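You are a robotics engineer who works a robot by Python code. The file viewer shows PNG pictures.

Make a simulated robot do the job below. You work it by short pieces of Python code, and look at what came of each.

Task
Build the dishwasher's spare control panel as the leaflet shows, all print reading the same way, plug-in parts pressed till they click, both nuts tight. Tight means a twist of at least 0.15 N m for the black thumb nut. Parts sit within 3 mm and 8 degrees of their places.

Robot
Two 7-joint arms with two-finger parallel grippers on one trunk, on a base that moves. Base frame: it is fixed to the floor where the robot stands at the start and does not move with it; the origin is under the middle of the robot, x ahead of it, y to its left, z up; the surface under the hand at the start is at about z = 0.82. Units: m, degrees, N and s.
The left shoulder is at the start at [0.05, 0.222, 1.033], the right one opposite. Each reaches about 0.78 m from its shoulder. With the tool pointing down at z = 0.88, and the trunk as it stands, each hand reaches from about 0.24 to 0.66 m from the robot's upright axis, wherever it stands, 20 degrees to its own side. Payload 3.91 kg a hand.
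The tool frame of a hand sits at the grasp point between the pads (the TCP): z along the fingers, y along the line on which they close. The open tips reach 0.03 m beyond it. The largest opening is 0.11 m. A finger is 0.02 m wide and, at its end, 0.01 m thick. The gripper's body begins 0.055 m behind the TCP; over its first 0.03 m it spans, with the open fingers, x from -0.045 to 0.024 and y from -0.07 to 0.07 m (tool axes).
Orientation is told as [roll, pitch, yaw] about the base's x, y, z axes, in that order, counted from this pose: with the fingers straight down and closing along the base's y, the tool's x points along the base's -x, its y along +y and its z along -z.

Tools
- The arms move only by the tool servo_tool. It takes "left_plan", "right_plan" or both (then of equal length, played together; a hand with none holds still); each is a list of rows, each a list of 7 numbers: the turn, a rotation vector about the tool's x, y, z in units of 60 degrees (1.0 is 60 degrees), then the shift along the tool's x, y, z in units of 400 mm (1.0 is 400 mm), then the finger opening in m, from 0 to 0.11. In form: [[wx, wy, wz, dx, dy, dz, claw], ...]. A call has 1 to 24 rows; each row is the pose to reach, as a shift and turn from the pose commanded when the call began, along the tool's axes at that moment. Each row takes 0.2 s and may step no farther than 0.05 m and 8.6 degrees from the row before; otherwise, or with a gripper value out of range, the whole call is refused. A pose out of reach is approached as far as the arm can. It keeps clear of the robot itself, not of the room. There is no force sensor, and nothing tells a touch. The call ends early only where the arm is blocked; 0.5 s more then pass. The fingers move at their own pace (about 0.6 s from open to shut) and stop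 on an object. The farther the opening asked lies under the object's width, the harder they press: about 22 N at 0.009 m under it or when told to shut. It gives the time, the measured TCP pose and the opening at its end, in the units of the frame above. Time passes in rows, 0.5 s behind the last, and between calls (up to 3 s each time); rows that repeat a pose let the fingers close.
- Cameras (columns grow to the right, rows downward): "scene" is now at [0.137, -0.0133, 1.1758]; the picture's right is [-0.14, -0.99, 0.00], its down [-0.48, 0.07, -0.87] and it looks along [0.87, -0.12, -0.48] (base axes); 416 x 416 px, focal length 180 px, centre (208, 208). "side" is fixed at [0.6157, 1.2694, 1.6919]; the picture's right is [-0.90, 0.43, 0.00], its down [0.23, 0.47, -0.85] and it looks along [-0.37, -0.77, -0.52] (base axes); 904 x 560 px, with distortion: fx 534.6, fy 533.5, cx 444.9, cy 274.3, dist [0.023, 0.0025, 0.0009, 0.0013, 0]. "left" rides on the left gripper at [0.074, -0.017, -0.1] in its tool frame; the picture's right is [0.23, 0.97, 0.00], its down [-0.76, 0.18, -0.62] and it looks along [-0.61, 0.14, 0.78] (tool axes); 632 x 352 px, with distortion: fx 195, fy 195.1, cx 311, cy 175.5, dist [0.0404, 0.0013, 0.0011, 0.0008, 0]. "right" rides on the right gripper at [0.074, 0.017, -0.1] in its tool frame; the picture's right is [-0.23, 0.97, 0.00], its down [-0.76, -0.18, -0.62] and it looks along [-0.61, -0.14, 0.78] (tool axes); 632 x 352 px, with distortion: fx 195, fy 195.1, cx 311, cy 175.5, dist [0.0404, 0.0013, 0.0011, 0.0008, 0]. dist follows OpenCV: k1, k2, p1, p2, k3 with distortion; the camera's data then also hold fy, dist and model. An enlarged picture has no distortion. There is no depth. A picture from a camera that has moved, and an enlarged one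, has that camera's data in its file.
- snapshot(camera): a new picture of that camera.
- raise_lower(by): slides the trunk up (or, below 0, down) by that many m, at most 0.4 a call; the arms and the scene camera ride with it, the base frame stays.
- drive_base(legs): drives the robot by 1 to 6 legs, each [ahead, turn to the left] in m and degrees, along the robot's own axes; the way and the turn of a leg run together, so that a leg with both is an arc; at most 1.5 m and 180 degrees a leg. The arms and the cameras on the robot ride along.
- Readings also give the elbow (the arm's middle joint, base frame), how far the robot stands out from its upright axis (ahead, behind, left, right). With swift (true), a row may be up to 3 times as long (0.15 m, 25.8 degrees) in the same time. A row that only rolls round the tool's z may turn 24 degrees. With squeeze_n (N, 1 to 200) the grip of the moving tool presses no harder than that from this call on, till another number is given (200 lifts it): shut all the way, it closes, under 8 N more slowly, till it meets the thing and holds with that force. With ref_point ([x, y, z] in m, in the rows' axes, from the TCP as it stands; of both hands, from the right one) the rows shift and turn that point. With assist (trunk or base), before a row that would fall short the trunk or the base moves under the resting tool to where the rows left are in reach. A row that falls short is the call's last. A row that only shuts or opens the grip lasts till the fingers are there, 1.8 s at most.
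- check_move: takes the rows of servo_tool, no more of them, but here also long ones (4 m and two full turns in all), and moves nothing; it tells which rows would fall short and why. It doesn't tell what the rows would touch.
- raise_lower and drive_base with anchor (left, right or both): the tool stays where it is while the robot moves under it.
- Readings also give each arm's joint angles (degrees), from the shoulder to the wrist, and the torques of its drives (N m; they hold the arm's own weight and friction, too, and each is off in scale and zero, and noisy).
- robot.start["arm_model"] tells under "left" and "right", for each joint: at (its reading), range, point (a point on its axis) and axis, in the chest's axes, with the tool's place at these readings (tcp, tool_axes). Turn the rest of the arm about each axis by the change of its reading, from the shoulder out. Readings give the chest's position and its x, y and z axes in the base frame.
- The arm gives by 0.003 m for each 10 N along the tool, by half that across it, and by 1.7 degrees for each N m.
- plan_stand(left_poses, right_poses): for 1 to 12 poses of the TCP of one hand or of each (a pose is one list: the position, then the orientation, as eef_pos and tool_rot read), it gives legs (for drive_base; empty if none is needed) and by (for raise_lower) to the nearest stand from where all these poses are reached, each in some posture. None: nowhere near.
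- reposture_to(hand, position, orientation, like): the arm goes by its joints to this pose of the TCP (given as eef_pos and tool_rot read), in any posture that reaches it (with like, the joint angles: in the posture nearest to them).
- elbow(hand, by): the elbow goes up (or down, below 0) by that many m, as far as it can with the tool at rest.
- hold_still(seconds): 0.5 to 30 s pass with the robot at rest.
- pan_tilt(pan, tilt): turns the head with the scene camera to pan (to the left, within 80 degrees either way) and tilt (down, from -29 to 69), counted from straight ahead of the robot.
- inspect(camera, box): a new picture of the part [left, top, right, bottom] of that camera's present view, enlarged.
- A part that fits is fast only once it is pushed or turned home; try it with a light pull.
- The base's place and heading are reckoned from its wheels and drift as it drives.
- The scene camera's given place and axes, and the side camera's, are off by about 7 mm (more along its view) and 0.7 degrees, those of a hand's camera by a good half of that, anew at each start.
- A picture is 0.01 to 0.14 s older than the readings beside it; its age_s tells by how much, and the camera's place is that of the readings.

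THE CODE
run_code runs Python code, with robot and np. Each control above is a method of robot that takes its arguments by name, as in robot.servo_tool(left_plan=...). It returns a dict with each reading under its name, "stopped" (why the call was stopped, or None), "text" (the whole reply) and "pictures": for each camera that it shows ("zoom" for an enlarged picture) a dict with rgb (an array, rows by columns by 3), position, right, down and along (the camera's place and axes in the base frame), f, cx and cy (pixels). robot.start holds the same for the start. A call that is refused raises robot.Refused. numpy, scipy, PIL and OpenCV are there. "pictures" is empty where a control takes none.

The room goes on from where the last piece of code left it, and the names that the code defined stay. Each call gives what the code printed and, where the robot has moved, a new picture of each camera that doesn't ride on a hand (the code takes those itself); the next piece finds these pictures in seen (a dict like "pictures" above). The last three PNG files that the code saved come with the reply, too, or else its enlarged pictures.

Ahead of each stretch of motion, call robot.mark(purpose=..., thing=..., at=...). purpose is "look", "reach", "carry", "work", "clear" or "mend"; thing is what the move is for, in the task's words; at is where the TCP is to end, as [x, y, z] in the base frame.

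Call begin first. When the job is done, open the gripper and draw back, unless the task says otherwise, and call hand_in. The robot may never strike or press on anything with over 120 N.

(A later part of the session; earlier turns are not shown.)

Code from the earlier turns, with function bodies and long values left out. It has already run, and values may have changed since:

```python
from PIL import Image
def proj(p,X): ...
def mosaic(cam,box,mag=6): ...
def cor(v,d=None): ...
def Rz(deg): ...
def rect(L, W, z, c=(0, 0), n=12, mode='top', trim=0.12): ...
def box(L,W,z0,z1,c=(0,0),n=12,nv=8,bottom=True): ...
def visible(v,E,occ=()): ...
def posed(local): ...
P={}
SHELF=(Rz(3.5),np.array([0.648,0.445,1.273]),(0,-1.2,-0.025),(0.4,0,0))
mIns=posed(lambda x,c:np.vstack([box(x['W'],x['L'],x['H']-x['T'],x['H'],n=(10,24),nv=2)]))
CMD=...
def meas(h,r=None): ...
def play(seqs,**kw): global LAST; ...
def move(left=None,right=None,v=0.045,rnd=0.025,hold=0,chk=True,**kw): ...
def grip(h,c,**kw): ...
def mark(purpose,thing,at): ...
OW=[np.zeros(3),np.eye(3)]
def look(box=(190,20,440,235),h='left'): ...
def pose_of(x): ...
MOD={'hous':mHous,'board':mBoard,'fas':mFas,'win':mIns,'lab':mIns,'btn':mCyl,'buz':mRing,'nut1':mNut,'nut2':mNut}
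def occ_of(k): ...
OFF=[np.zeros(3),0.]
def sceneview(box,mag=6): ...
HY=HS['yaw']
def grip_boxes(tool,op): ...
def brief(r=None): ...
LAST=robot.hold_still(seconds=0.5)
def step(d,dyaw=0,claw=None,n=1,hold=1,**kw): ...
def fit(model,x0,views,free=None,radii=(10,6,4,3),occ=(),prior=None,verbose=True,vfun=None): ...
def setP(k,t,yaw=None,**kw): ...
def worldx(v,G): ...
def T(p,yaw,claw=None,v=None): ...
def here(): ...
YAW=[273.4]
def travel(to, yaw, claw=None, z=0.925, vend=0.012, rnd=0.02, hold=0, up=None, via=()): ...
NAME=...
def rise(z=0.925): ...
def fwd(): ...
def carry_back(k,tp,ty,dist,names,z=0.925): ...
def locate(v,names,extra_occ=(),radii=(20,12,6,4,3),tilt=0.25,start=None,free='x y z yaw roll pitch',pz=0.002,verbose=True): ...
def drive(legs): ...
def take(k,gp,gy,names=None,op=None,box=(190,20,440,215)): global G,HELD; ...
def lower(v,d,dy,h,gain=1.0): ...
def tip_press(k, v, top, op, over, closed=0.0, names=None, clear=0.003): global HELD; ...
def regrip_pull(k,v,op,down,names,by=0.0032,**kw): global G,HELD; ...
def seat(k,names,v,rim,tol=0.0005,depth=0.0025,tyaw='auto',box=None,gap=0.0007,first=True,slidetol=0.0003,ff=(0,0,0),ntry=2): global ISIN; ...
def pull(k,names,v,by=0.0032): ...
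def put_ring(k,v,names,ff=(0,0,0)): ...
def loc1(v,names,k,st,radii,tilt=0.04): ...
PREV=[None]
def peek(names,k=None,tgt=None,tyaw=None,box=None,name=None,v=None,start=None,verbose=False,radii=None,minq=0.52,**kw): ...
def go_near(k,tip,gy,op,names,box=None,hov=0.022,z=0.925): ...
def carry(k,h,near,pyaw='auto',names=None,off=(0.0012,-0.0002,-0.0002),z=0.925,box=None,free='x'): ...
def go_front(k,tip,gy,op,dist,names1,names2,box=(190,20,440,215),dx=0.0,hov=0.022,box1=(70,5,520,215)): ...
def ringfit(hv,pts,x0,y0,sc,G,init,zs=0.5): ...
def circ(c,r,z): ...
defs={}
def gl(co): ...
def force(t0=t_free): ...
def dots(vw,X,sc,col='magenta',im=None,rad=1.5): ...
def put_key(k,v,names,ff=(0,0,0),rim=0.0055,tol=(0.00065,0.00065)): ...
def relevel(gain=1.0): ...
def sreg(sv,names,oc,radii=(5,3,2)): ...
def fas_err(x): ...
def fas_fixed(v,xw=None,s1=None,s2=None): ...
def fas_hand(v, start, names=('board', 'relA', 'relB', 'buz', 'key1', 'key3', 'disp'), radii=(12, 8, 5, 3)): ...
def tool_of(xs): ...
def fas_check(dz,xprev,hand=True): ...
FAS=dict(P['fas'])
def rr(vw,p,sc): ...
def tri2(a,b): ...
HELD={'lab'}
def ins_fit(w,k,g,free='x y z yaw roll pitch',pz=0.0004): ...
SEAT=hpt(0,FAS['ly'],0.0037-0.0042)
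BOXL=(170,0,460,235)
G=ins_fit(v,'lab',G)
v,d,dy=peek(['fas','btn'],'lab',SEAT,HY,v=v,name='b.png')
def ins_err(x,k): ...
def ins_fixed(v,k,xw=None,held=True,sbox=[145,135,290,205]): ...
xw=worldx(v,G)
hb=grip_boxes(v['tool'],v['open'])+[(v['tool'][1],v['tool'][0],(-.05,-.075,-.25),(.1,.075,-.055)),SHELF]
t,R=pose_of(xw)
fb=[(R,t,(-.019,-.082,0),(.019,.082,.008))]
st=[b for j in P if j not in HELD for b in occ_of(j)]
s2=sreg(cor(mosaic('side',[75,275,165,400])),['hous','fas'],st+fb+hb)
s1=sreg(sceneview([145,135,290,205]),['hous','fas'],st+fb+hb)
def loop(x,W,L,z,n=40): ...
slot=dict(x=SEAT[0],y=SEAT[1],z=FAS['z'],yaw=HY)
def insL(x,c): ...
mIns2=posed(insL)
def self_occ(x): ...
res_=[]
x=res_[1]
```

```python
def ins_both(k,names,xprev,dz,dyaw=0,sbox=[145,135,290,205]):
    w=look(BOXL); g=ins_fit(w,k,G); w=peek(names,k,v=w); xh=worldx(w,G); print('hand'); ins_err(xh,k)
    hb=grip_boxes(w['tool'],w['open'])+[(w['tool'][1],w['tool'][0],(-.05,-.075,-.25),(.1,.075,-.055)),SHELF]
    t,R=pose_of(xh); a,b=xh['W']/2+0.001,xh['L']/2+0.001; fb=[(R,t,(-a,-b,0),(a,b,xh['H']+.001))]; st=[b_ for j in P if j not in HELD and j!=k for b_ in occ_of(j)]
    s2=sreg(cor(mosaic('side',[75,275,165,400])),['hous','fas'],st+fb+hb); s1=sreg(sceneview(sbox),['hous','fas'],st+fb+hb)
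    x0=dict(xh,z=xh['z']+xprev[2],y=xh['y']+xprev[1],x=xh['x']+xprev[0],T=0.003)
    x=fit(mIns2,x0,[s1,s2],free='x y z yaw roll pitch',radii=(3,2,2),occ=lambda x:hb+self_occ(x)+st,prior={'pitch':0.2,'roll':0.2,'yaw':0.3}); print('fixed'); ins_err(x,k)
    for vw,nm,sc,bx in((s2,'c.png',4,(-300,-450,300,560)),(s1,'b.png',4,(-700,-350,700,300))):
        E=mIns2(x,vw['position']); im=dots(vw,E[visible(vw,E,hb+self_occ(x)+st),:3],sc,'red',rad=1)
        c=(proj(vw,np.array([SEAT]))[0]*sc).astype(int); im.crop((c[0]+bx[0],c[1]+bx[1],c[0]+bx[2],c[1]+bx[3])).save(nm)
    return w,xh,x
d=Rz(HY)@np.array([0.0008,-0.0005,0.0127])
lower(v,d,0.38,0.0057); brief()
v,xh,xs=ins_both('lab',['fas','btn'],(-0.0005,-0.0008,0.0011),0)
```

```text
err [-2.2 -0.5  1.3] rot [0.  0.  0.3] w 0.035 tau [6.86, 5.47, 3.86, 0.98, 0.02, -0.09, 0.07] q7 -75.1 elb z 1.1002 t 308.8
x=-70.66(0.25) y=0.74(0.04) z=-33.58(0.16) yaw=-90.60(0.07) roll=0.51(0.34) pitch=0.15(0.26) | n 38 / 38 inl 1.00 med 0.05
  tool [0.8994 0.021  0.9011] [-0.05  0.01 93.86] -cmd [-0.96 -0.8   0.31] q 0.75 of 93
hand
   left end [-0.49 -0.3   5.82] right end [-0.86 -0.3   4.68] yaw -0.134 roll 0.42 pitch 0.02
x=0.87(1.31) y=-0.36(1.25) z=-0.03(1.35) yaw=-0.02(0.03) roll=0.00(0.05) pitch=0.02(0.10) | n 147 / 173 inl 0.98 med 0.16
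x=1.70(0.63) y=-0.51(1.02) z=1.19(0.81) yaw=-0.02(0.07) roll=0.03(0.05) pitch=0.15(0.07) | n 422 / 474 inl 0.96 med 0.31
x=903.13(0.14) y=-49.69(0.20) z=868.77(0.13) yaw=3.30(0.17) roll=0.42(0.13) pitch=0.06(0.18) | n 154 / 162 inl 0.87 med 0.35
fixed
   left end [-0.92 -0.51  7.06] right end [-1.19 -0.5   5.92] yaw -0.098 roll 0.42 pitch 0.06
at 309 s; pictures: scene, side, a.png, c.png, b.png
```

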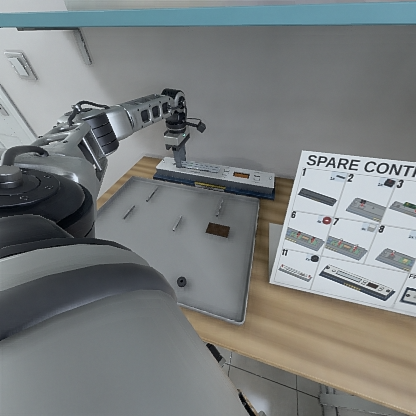

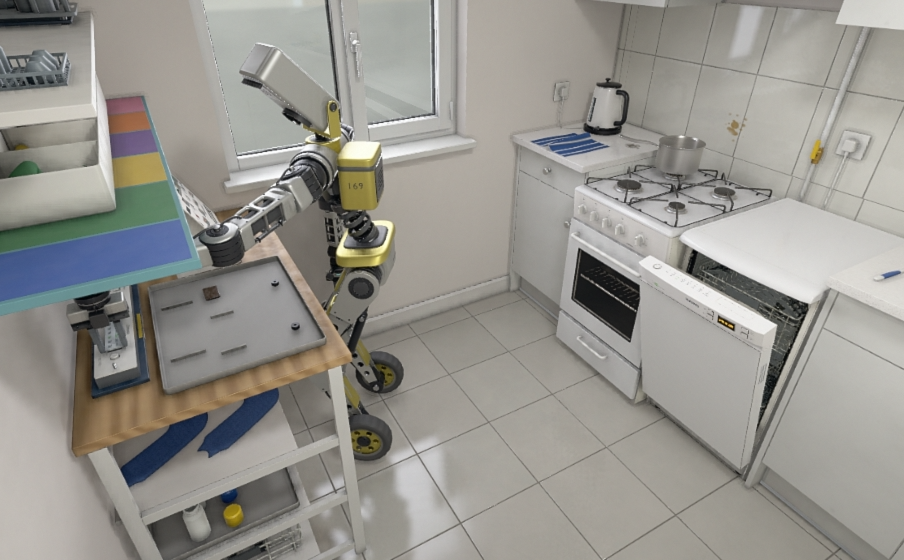

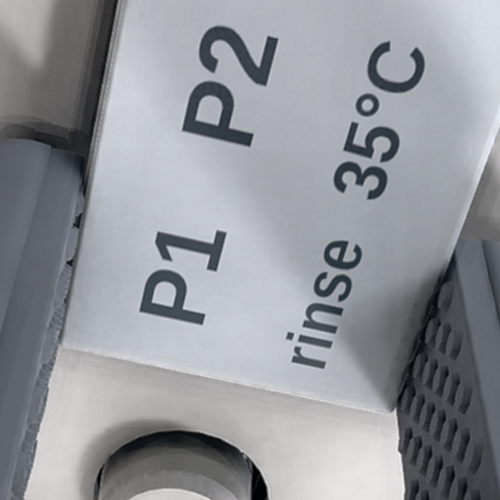

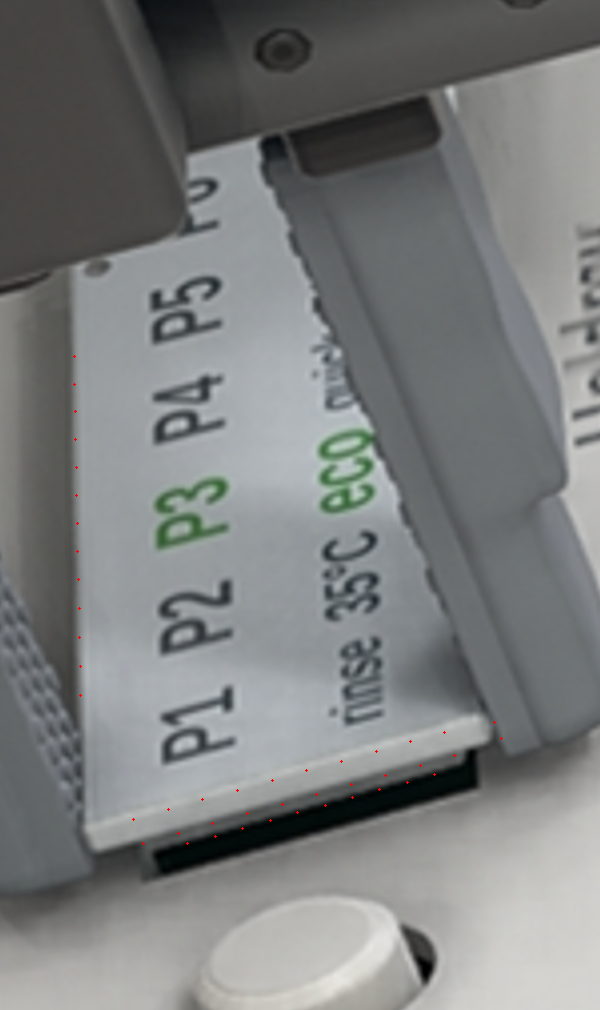

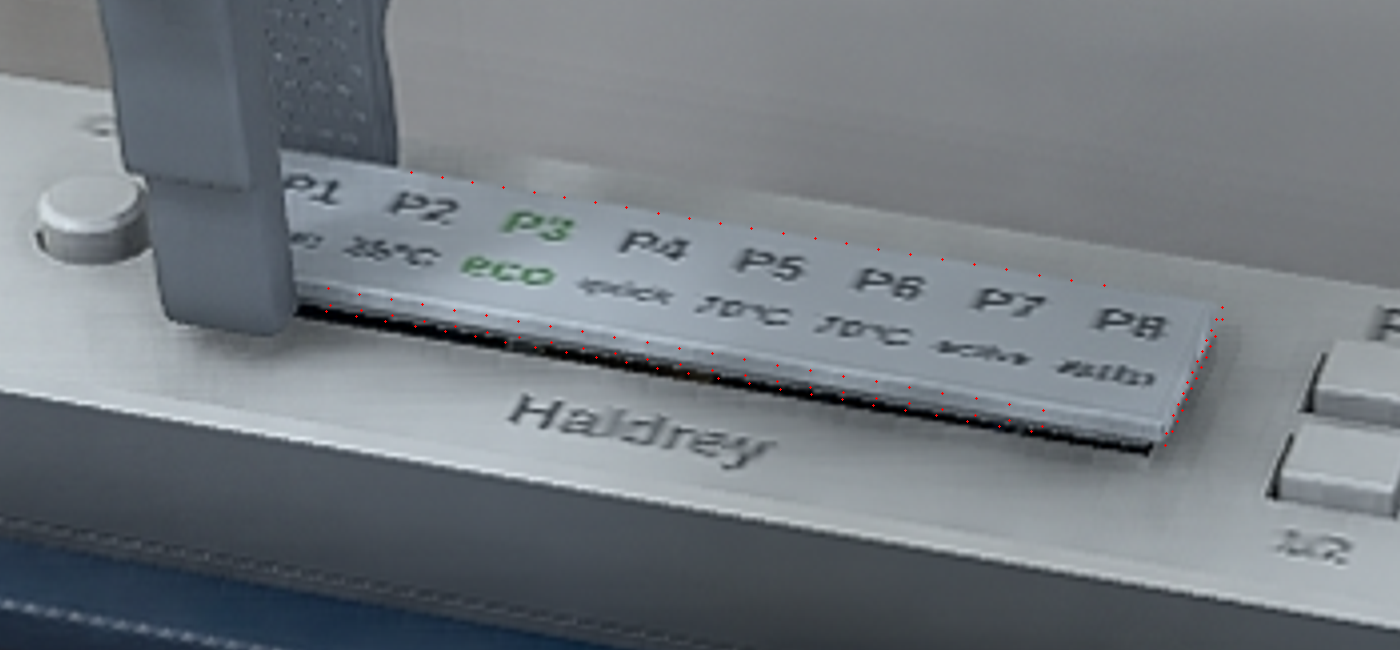

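```python
mark('work',NAME['lab'],v['tool'][0]-[0,0,0.006])
p_,Rc=CMD['left']; D=OW[1].T@Rz(HY)@np.array([0.0007,0.0003,0]); Rn=Rz(0.08)@Rc
play({'left':[(p_+D,Rn,0.),(p_+D-[0,0,0.001],Rn,0.),(p_+D-[0,0,0.003],Rn,0.),(p_+D-[0,0,0.0052],Rn,0.),(p_+D-[0,0,0.0052],Rn,0.)]}); brief()
v,xh,xs=ins_both('lab',['fas','btn'],(-0.0004,-0.0002,0.0011),0)
```

```text
err [-0.5  1.1  3.2] rot [ 0.01 -0.1   0.22] w 0.035 tau [5.74, 4.74, 3.39, 0.83, 0.04, -0.08, -0.05] q7 -75.5 elb z 1.1004 t 309.9
x=-70.66(0.25) y=0.73(0.04) z=-33.61(0.16) yaw=-90.60(0.07) roll=0.53(0.34) pitch=0.15(0.26) | n 38 / 38 inl 1.00 med 0.06
  tool [0.9004 0.0216 0.8973] [-0.1   0.05 93.79] -cmd [-0.73 -0.64  1.75] q 0.75 of 92
hand
   left end [0.48 0.12 2.04] right end [-0.08  0.12  1.02] yaw -0.206 roll 0.38 pitch -0.03
x=1.27(1.35) y=-1.37(1.26) z=-0.40(1.35) yaw=0.01(0.04) roll=0.00(0.05) pitch=0.08(0.10) | n 145 / 166 inl 0.82 med 0.19
x=1.82(0.63) y=-0.79(1.02) z=1.19(0.81) yaw=0.01(0.07) roll=0.03(0.05) pitch=0.16(0.07) | n 424 / 474 inl 0.94 med 0.30
x=903.97(0.14) y=-49.11(0.20) z=865.39(0.14) yaw=3.30(0.16) roll=0.29(0.14) pitch=0.12(0.18) | n 144 / 153 inl 0.90 med 0.31
fixed
   left end [-0.05  0.03  3.51] right end [-0.31  0.03  2.71] yaw -0.098 roll 0.29 pitch 0.12
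at 310 s; pictures: scene, side, a.png, c.png, b.png
```

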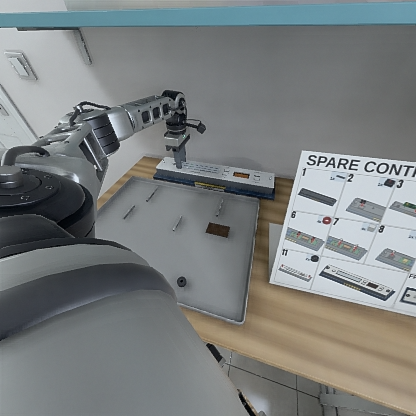

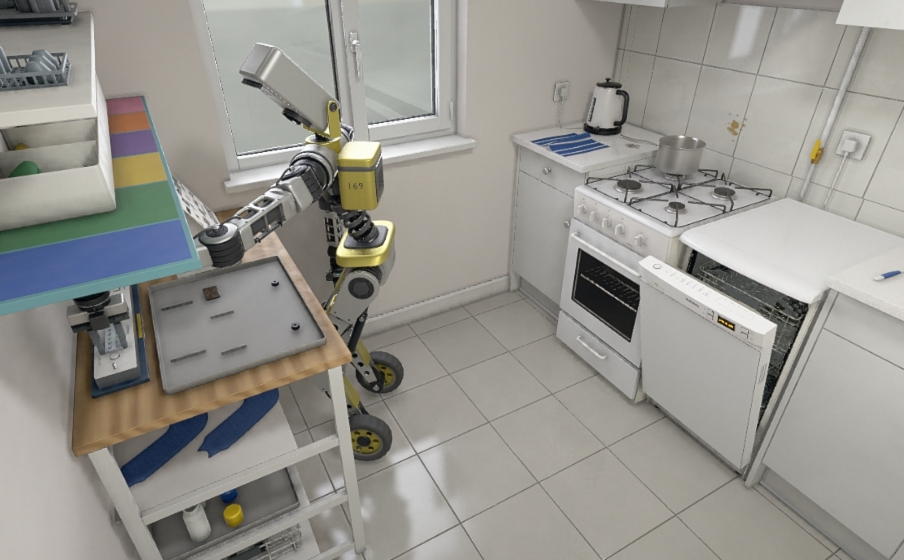

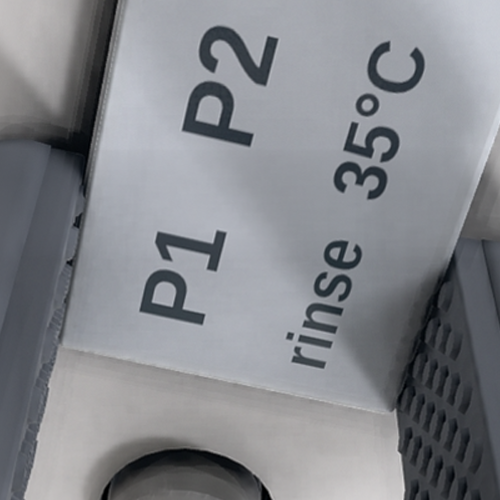

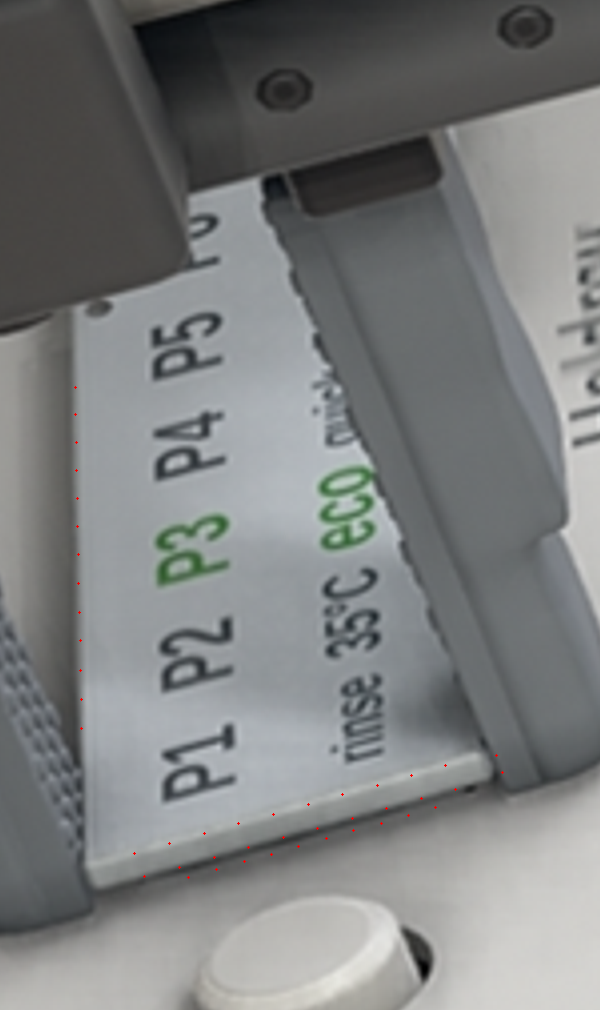

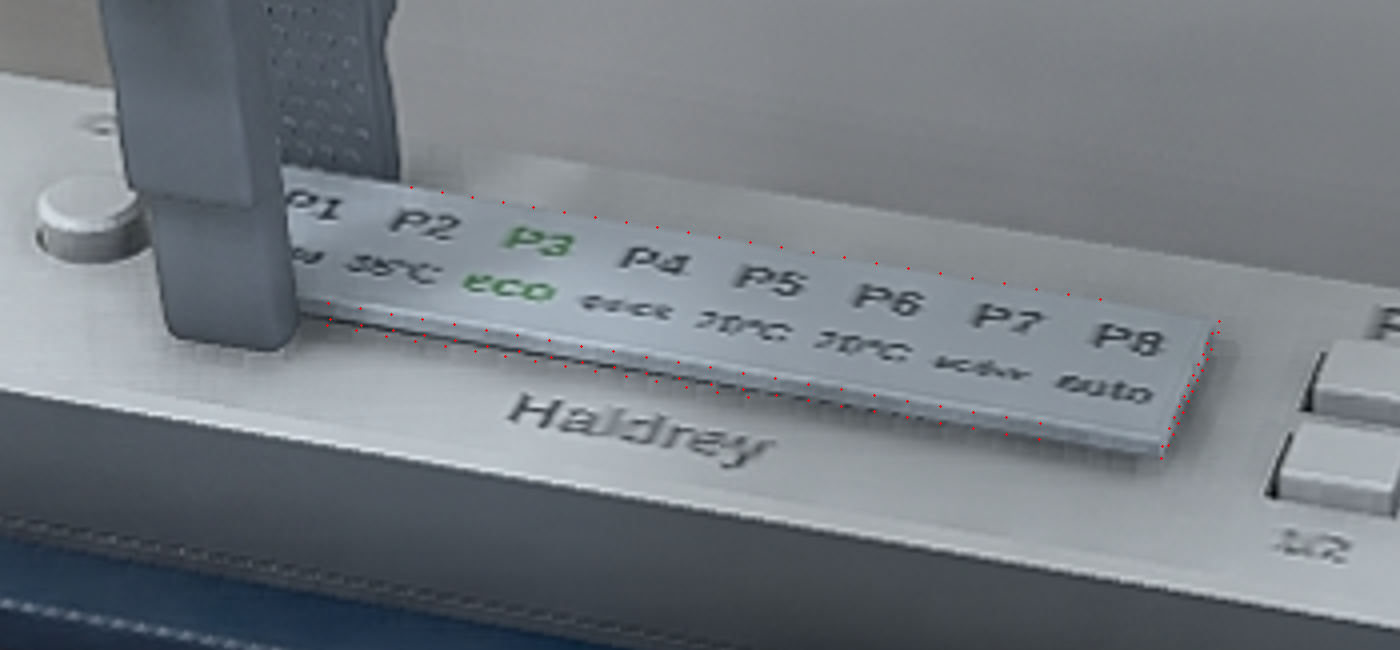

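```python
mark('clear',NAME['lab'],v['tool'][0]+[0,0,0.01])
step([0,0,0.0012],claw=0.042,hold=2); HELD=set(); setP('lab',SEAT,HY); brief()
def ins_still(k,sbox=[145,135,290,205],tool=None,op=None,dz=0.0008):
    hb=([] if tool is None else grip_boxes(tool,op)+[(tool[1],tool[0],(-.05,-.075,-.25),(.1,.075,-.055))])+[SHELF]
    st=[b_ for j in P if j not in HELD and j!=k for b_ in occ_of(j)]; fb=occ_of(k)
    s2=sreg(cor(mosaic('side',[75,275,165,400])),['hous','fas'],st+fb+hb); s1=sreg(sceneview(sbox),['hous','fas'],st+fb+hb)
    x0=dict(P[k],z=P[k]['z']+dz,roll=0,pitch=0,T=0.003)
    x=fit(mIns,x0,[s1,s2],free='x y z yaw roll pitch',radii=(3,2,2),occ=hb+st,prior={'pitch':0.5,'roll':0.5,'yaw':0.3}); ins_err(x,k)
    for vw,nm,sc,bx in((s2,'c.png',4,(-300,-450,300,560)),(s1,'b.png',4,(-700,-350,700,300))):
        E=mIns(x,vw['position']); im=dots(vw,E[visible(vw,E,hb+st),:3],sc,'red',rad=0.6)
        c=(proj(vw,np.array([SEAT]))[0]*sc).astype(int); im.crop((c[0]+bx[0],c[1]+bx[1],c[0]+bx[2],c[1]+bx[3])).save(nm)
    return x
xs=ins_still('lab',tool=v['tool'],op=0.042)
```

```text
err [-1.   0.8  1.8] rot [0.1  0.01 0.22] w 0.0421 tau [6.53, 6.67, 3.96, 0.78, -0.04, -0.11, 0.0] q7 -75.2 elb z 1.1004 t 310.6
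x=-1.78(1.38) y=-2.83(1.29) z=-0.83(1.36) yaw=0.23(0.04) roll=-0.02(0.05) pitch=0.22(0.10) | n 142 / 166 inl 0.82 med 0.28
x=1.84(0.62) y=-1.38(1.02) z=0.99(0.80) yaw=0.10(0.07) roll=-0.00(0.05) pitch=0.13(0.07) | n 425 / 473 inl 0.96 med 0.26
x=903.44(0.15) y=-48.91(0.24) z=864.83(0.18) yaw=3.44(0.17) roll=-0.10(0.19) pitch=0.39(0.33) | n 117 / 132 inl 0.93 med 0.42
   left end [-0.76  0.26  2.41] right end [-0.64  0.26  2.67] yaw 0.04 roll -0.1 pitch 0.39
at 311 s; pictures: scene, side, c.png, b.png
```

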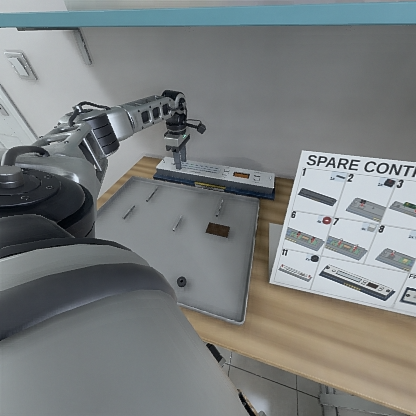

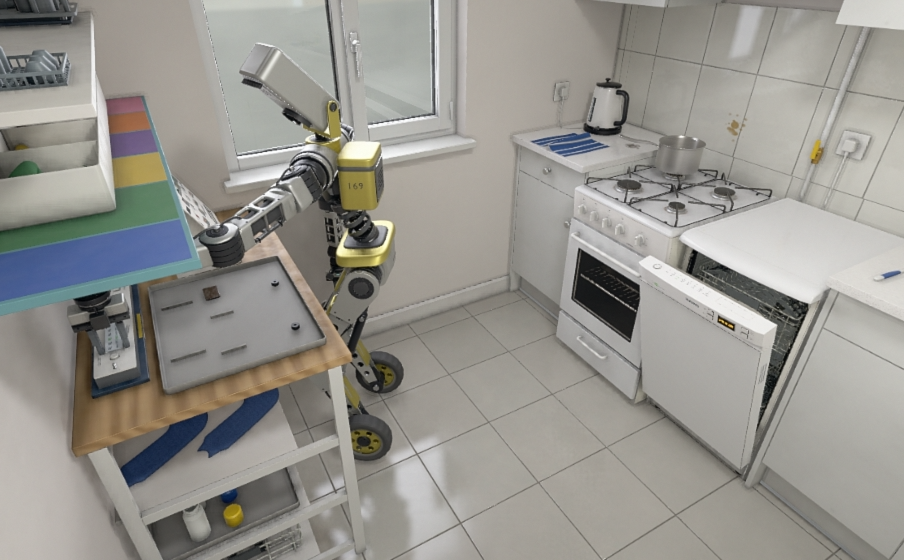

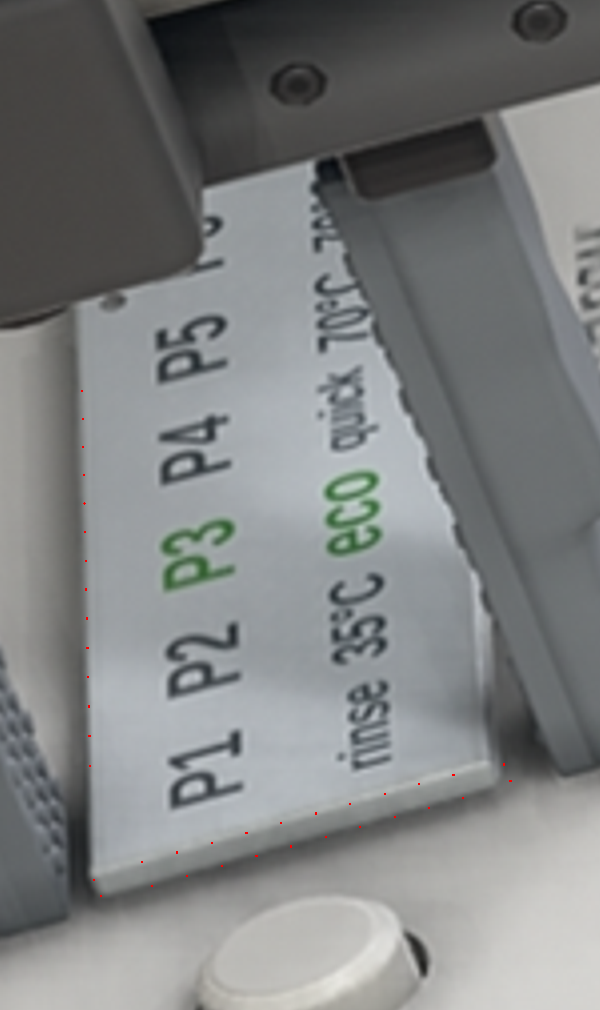

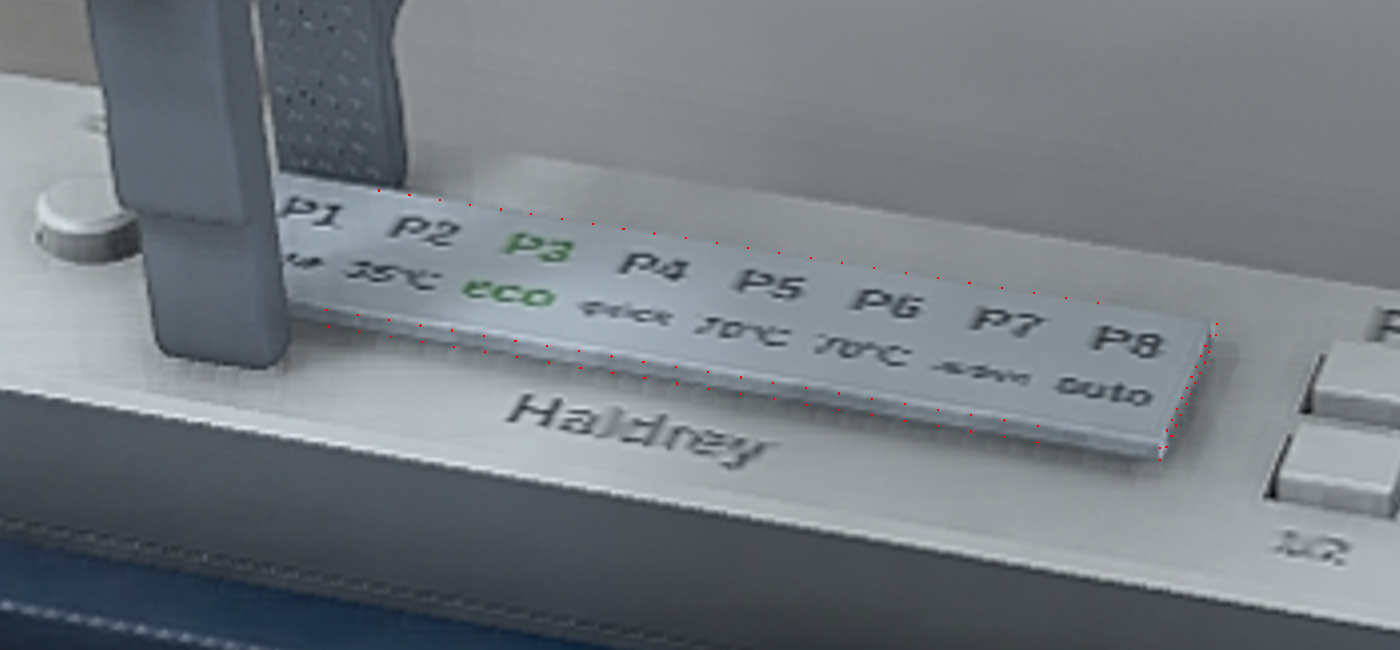

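```python
print(OFF, v['tool'][0], v['cmd'][0])
OFF[:]=[np.array([0.0007,0.0006,-0.0003]),0.]
p_,_=here(); zc=0.8717+0.0305; mark('work',NAME['lab'],[SEAT[0],SEAT[1],zc-0.002])
move(left=[T([p_[0],p_[1],zc+0.005],YAW[0]),T([SEAT[0],SEAT[1],zc+0.005],93.4,0.0),T([SEAT[0],SEAT[1],zc+0.002],93.4,0.0)],v=0.022,rnd=0.003,hold=1); YAW[0]=93.4; brief()
t_free=np.array(LAST['left_joint torques']); z_a=meas('left')[0][2]
step([0,0,-0.002-0.0165],n=5); brief(); print(force(t_free), 'sank',meas('left')[0][2]-z_a)
v=peek(['fas'],box=BOXL); print('top at',v['tool'][0][2]-0.0305, 'flush would be',FAS['z']+0.003)
xs=ins_still('lab',tool=v['tool'],op=0.0)
```

```text
[array([0.0008, 0.    , 0.    ]), 0.0] [0.9004 0.0216 0.8973] [0.9011 0.0222 0.8955]
err [-2.3 -0.1  1.3] rot [ 0.01 -0.1   0.36] w 0.0 tau [7.97, 4.65, 4.19, 1.07, -0.04, -0.06, -0.07] q7 -65.3 elb z 1.0968 t 312.3
err [-1.7  0.5 16.8] rot [-0.17 -0.51  0.46] w 0.0 tau [0.0, -0.98, -1.07, 0.07, 0.33, -0.8, 0.11] q7 -65.9 elb z 1.0913 t 313.5
[  6.7  -1.1 -23.7] sank -0.0030000000000000027
  tool [ 0.9031 -0.0421  0.9012] [-0.51  0.22 93.74] -cmd [-1.75  6.42 15.84] q 1.00 of 42
top at 0.8707432855559276 flush would be 0.8694854471105185
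x=-0.70(1.28) y=-2.63(0.89) z=-0.97(1.23) yaw=0.18(0.03) roll=-0.02(0.04) pitch=0.22(0.09) | n 199 / 221 inl 0.80 med 0.28
x=2.05(0.62) y=-0.87(1.04) z=1.31(0.79) yaw=0.07(0.07) roll=-0.01(0.05) pitch=0.17(0.07) | n 431 / 482 inl 0.96 med 0.25
x=904.26(0.10) y=-49.44(0.18) z=862.94(0.13) yaw=3.31(0.10) roll=-0.13(0.13) pitch=0.03(0.33) | n 171 / 195 inl 0.79 med 0.35
   left end [ 0.22 -0.32  0.47] right end [-0.04 -0.32  0.83] yaw -0.095 roll -0.13 pitch 0.03
at 314 s; pictures: scene, side, a.png, c.png, b.png
```

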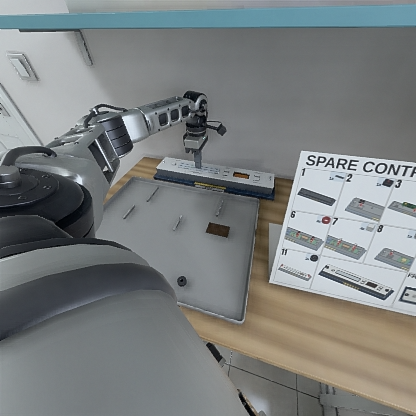

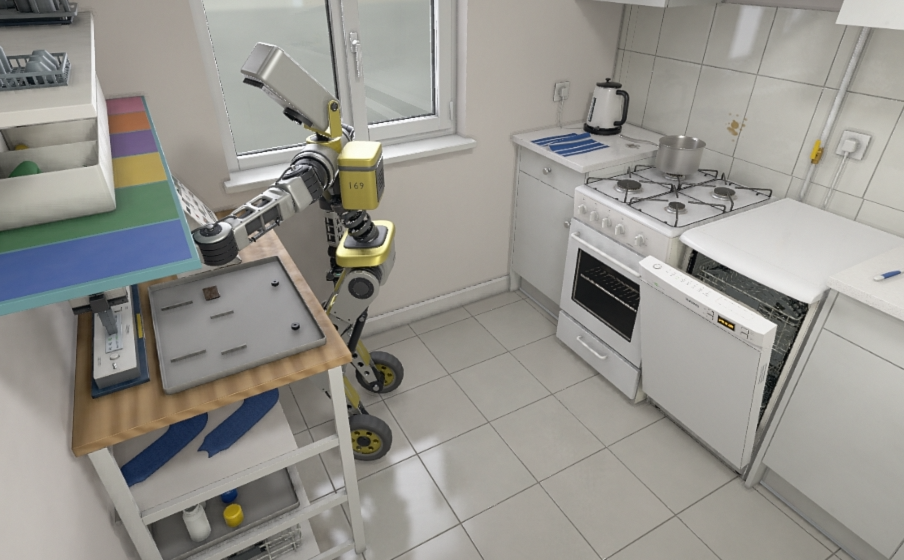

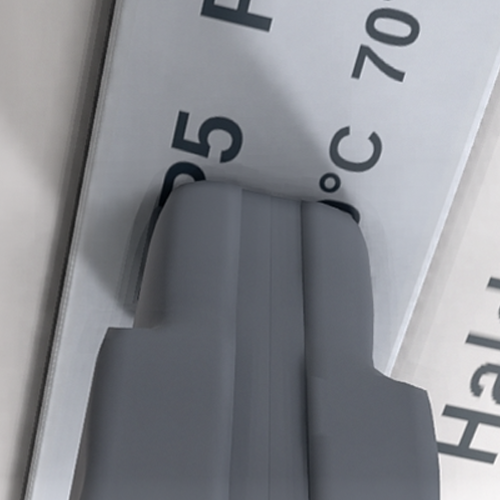

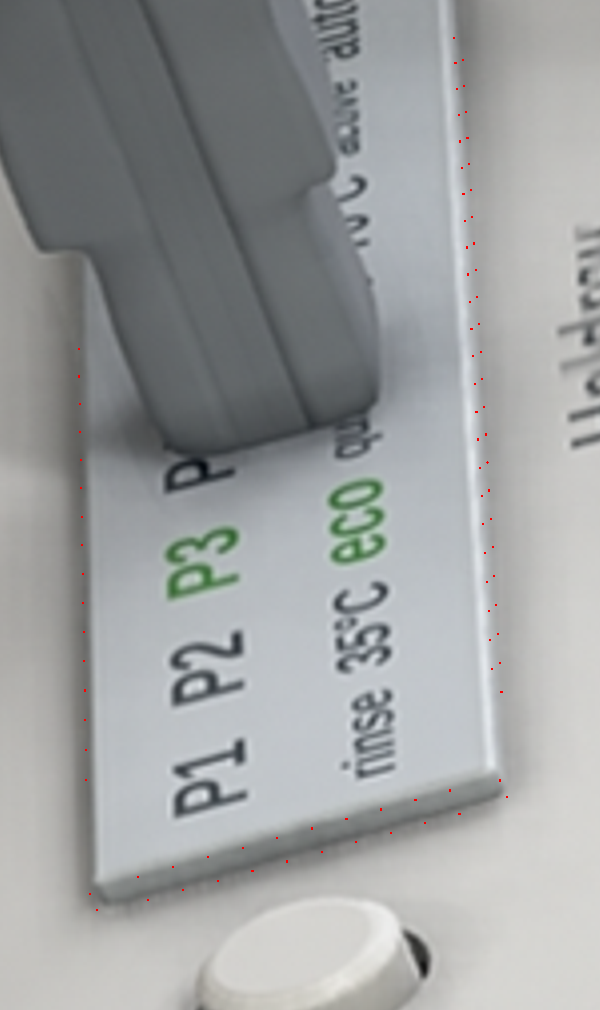

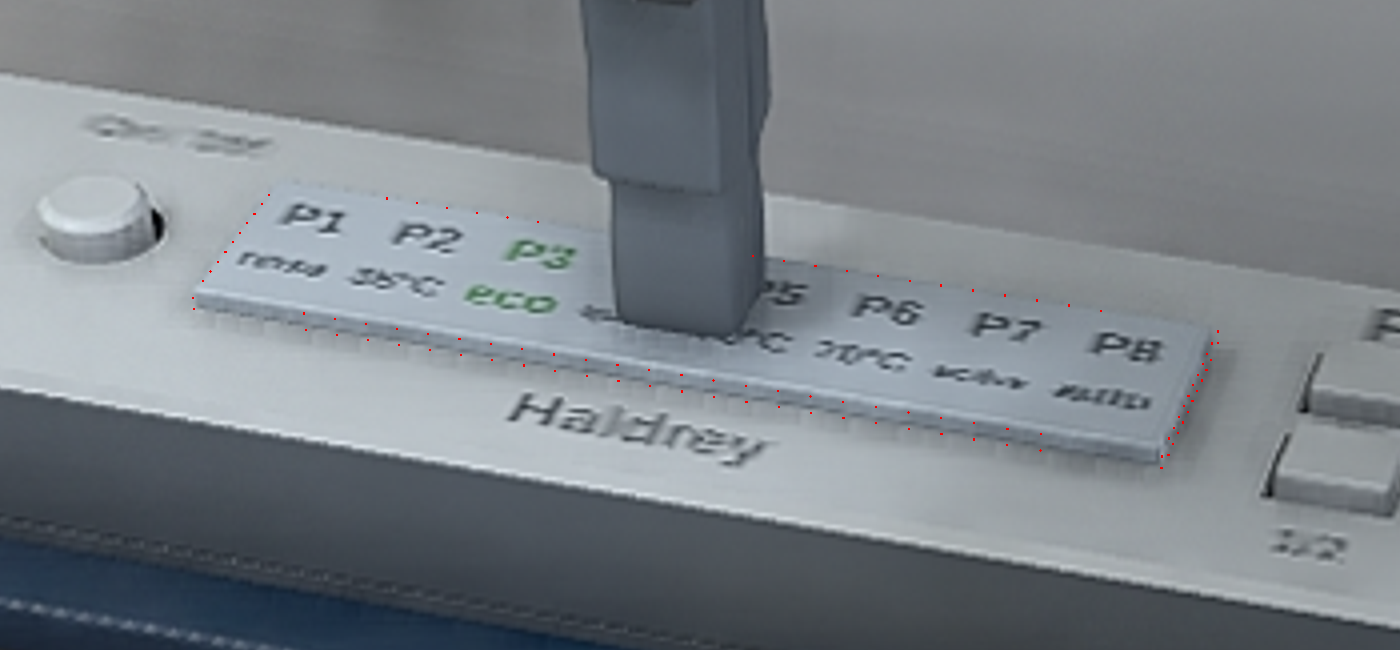

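```python
def sidepic(c=None,sc=4,bx=(-300,-450,300,560)):
    s2=cor(mosaic('side',[75,275,165,400])); c=(proj(s2,np.array([SEAT if c is None else c]))[0]*sc).astype(int)
    return np.array(dots(s2,np.zeros((0,3)),sc).crop((c[0]+bx[0],c[1]+bx[1],c[0]+bx[2],c[1]+bx[3])))
def scenepic(c=None,sc=2.5,bx=(-500,-220,500,200),sbox=[145,135,290,205]):
    s1=sceneview(sbox); c=(proj(s1,np.array([SEAT if c is None else c]))[0]*sc).astype(int)
    return np.array(dots(s1,np.zeros((0,3)),sc).crop((c[0]+bx[0],c[1]+bx[1],c[0]+bx[2],c[1]+bx[3])))
step([0.0008,0,0.0155+0.002],n=3,hold=0); grip('left',0.044); step([0,0,-0.002-0.0042],n=2,hold=0); grip('left',0.0); brief()
A1,A2=sidepic(sc=3,bx=(-300,-400,300,700)),scenepic(); w0=look(BOXL); z_a=meas('left')[0][2]
step([0,0,0.0035],n=2); brief(); print('rose',meas('left')[0][2]-z_a)
B1,B2=sidepic(sc=3,bx=(-300,-400,300,700)),scenepic(); w1=look(BOXL)
Image.fromarray(np.hstack([A1,B1])).save('a.png'); Image.fromarray(np.vstack([A2,B2])).save('b.png')
Image.fromarray(np.hstack([w0['rgb'][200:1100,450:1400],w1['rgb'][200:1100,450:1400]])).save('c.png')
```

```text
err [-2.3  0.2  1.7] rot [-0.09 -0.11  0.36] w 0.0352 tau [7.08, 4.16, 3.65, 0.72, 0.01, 0.15, -0.02] q7 -65.8 elb z 1.0916 t 316.6
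err [-1.6  1.   0.8] rot [0.09 0.21 0.36] w 0.0352 tau [8.96, 4.75, 4.54, 1.2, -0.07, -0.19, 0.05] q7 -66.0 elb z 1.0941 t 317.3
rose 0.0025999999999999357
at 317 s; pictures: scene, side, a.png, b.png, c.png
```

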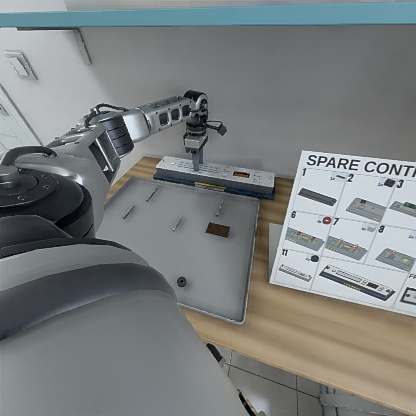

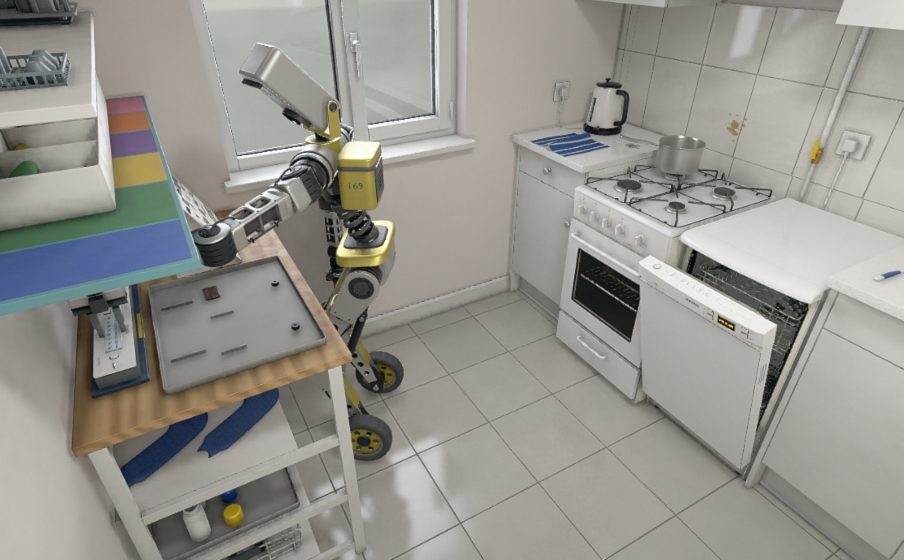

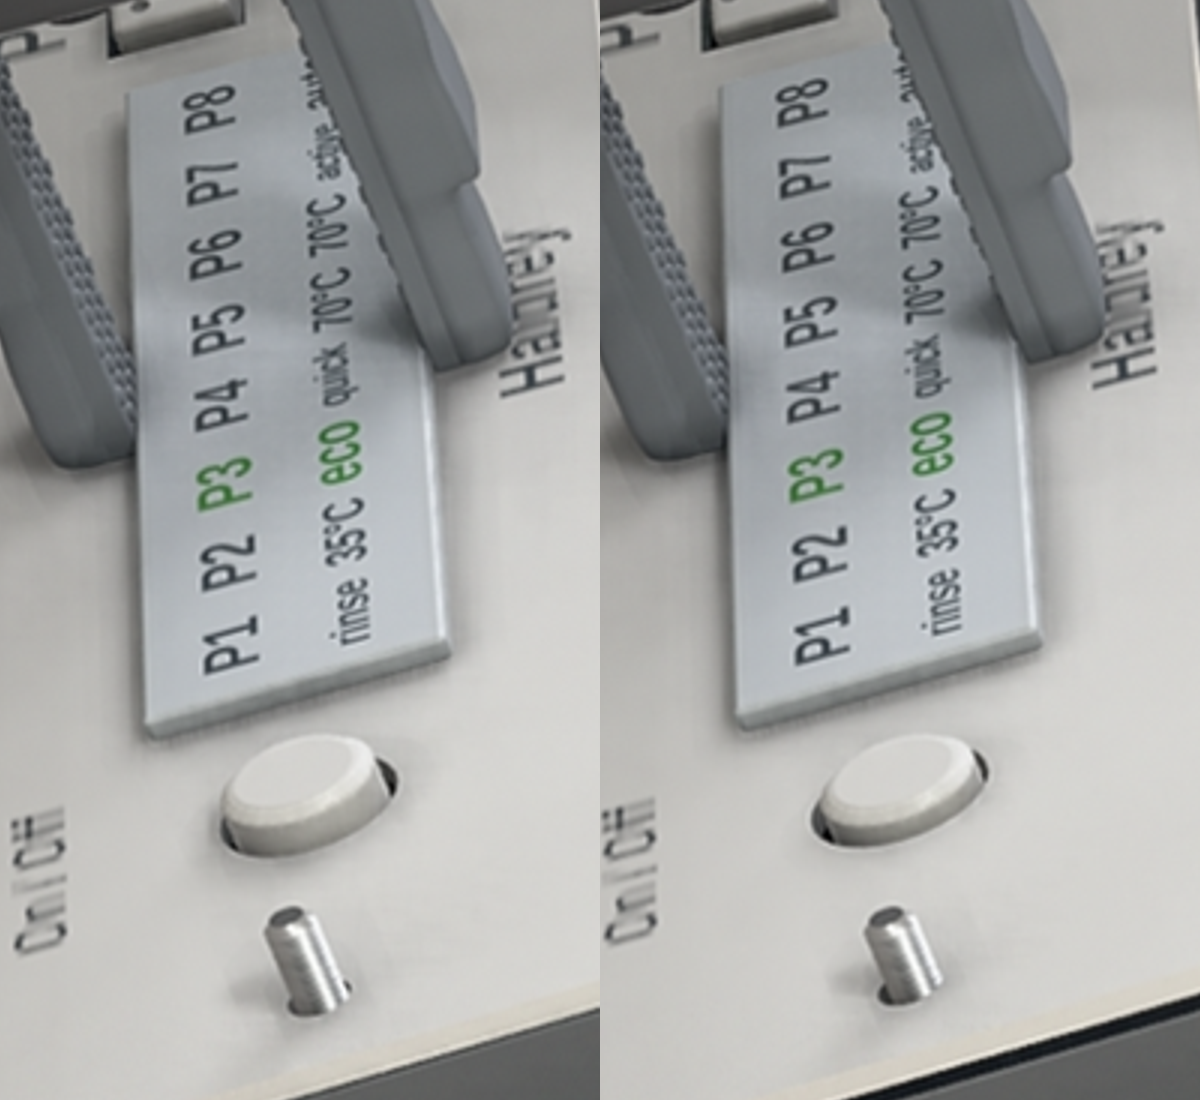

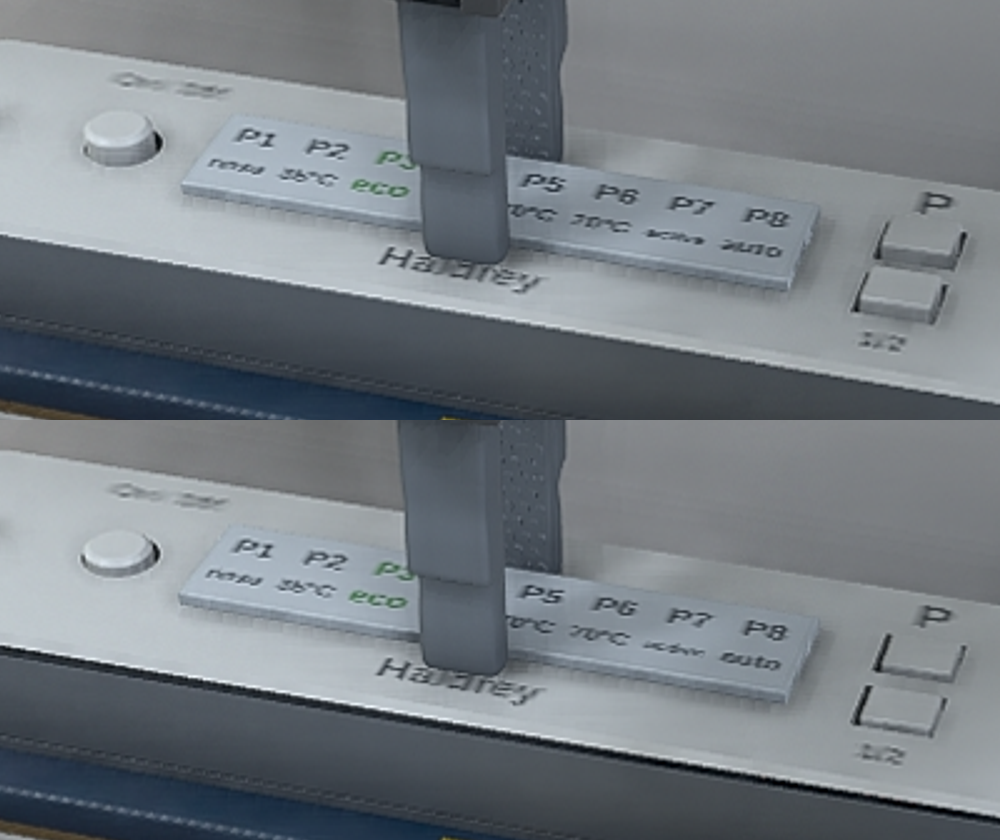

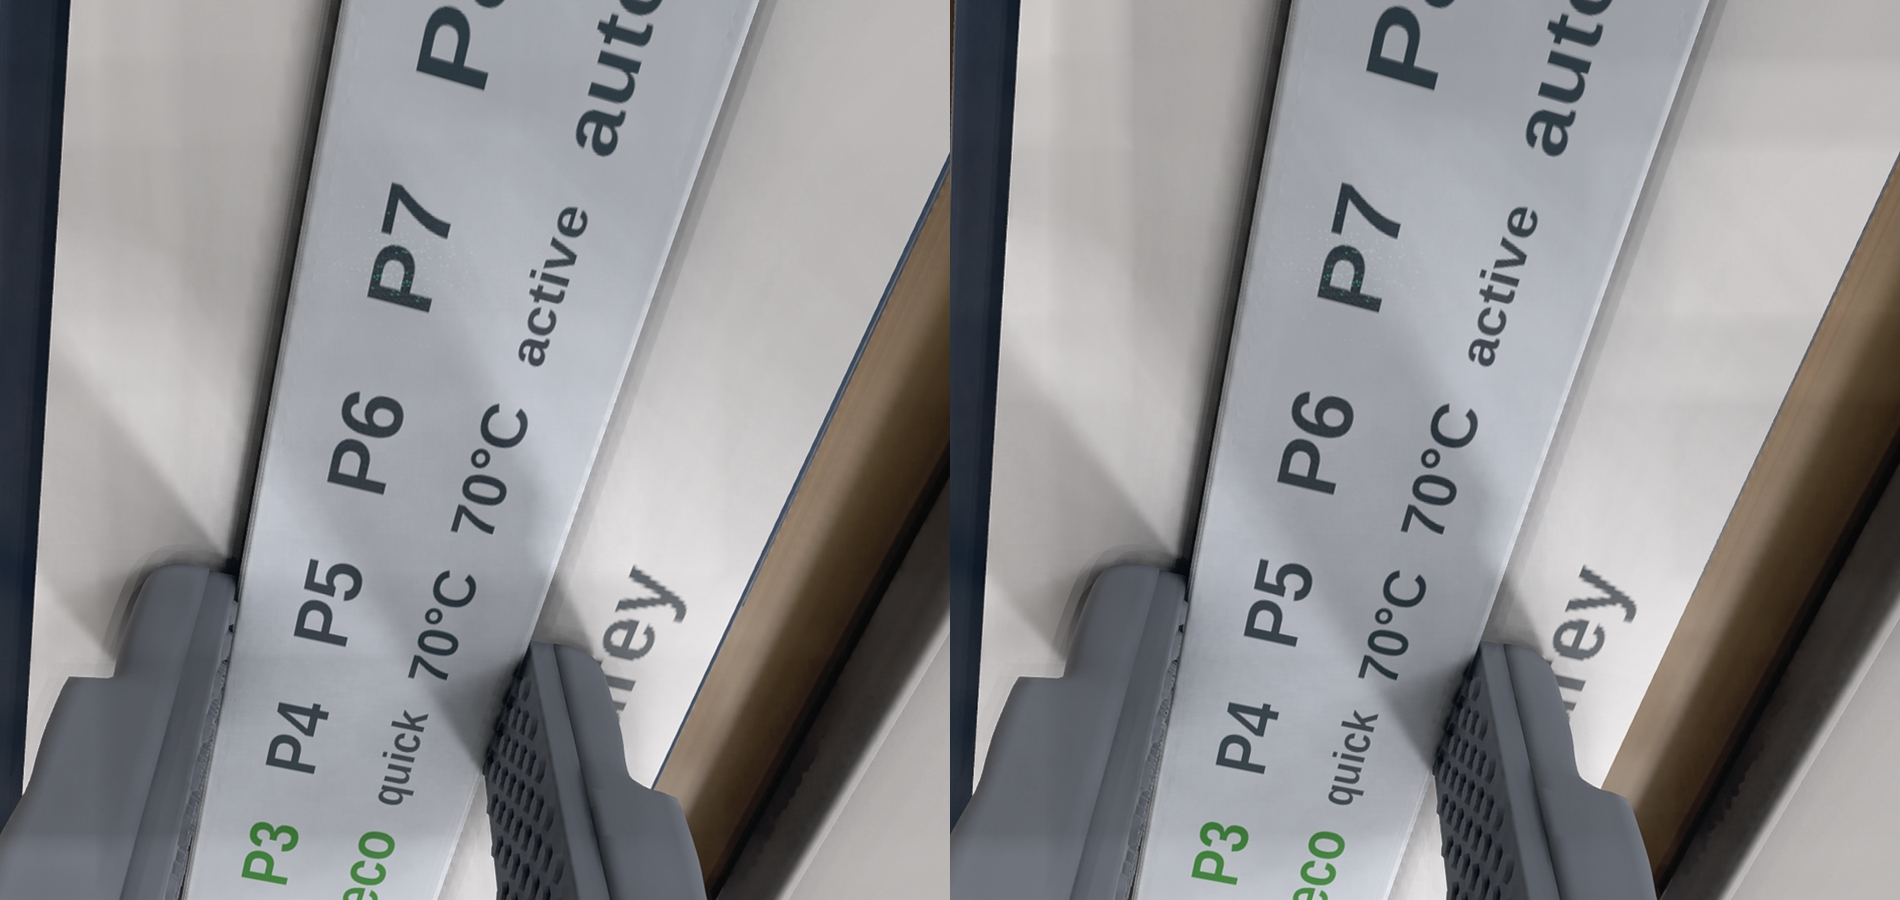

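```python
step([0,0,-0.0038],n=2,hold=0); mark('clear',NAME['lab'],[SEAT[0],SEAT[1],0.925]); grip('left',0.046); HELD=set()
P['lab'].update(z=SEAT[2]+0.0006)
gp=np.array([P['win']['x'],P['win']['y'],0.8227+0.0305+0.0026]); mark('reach',NAME['win'],gp+[0,0,0.02]); OFF[:]=[np.array([-0.0008,0.0003,0.0]),0.]
travel(gp+[0,0,0.02],93.4,0.049,z=0.925); brief(); PREV[0]=None
v=peek(['win'],box=BOXL,name='a.png')
```

```text
err [ 0.5 -0.2  0.6] rot [ 0.21 -0.09  0.16] w 0.048 tau [4.9, 4.42, 4.28, 1.32, -0.13, -0.08, 0.03] q7 -8.0 elb z 1.0887 t 321.3
  tool [ 0.6727 -0.2023  0.8723] [-0.08 -0.17 93.25] -cmd [ 0.71 -1.03 -3.51] q 0.78 of 82
at 321 s; pictures: scene, side, a.png
```

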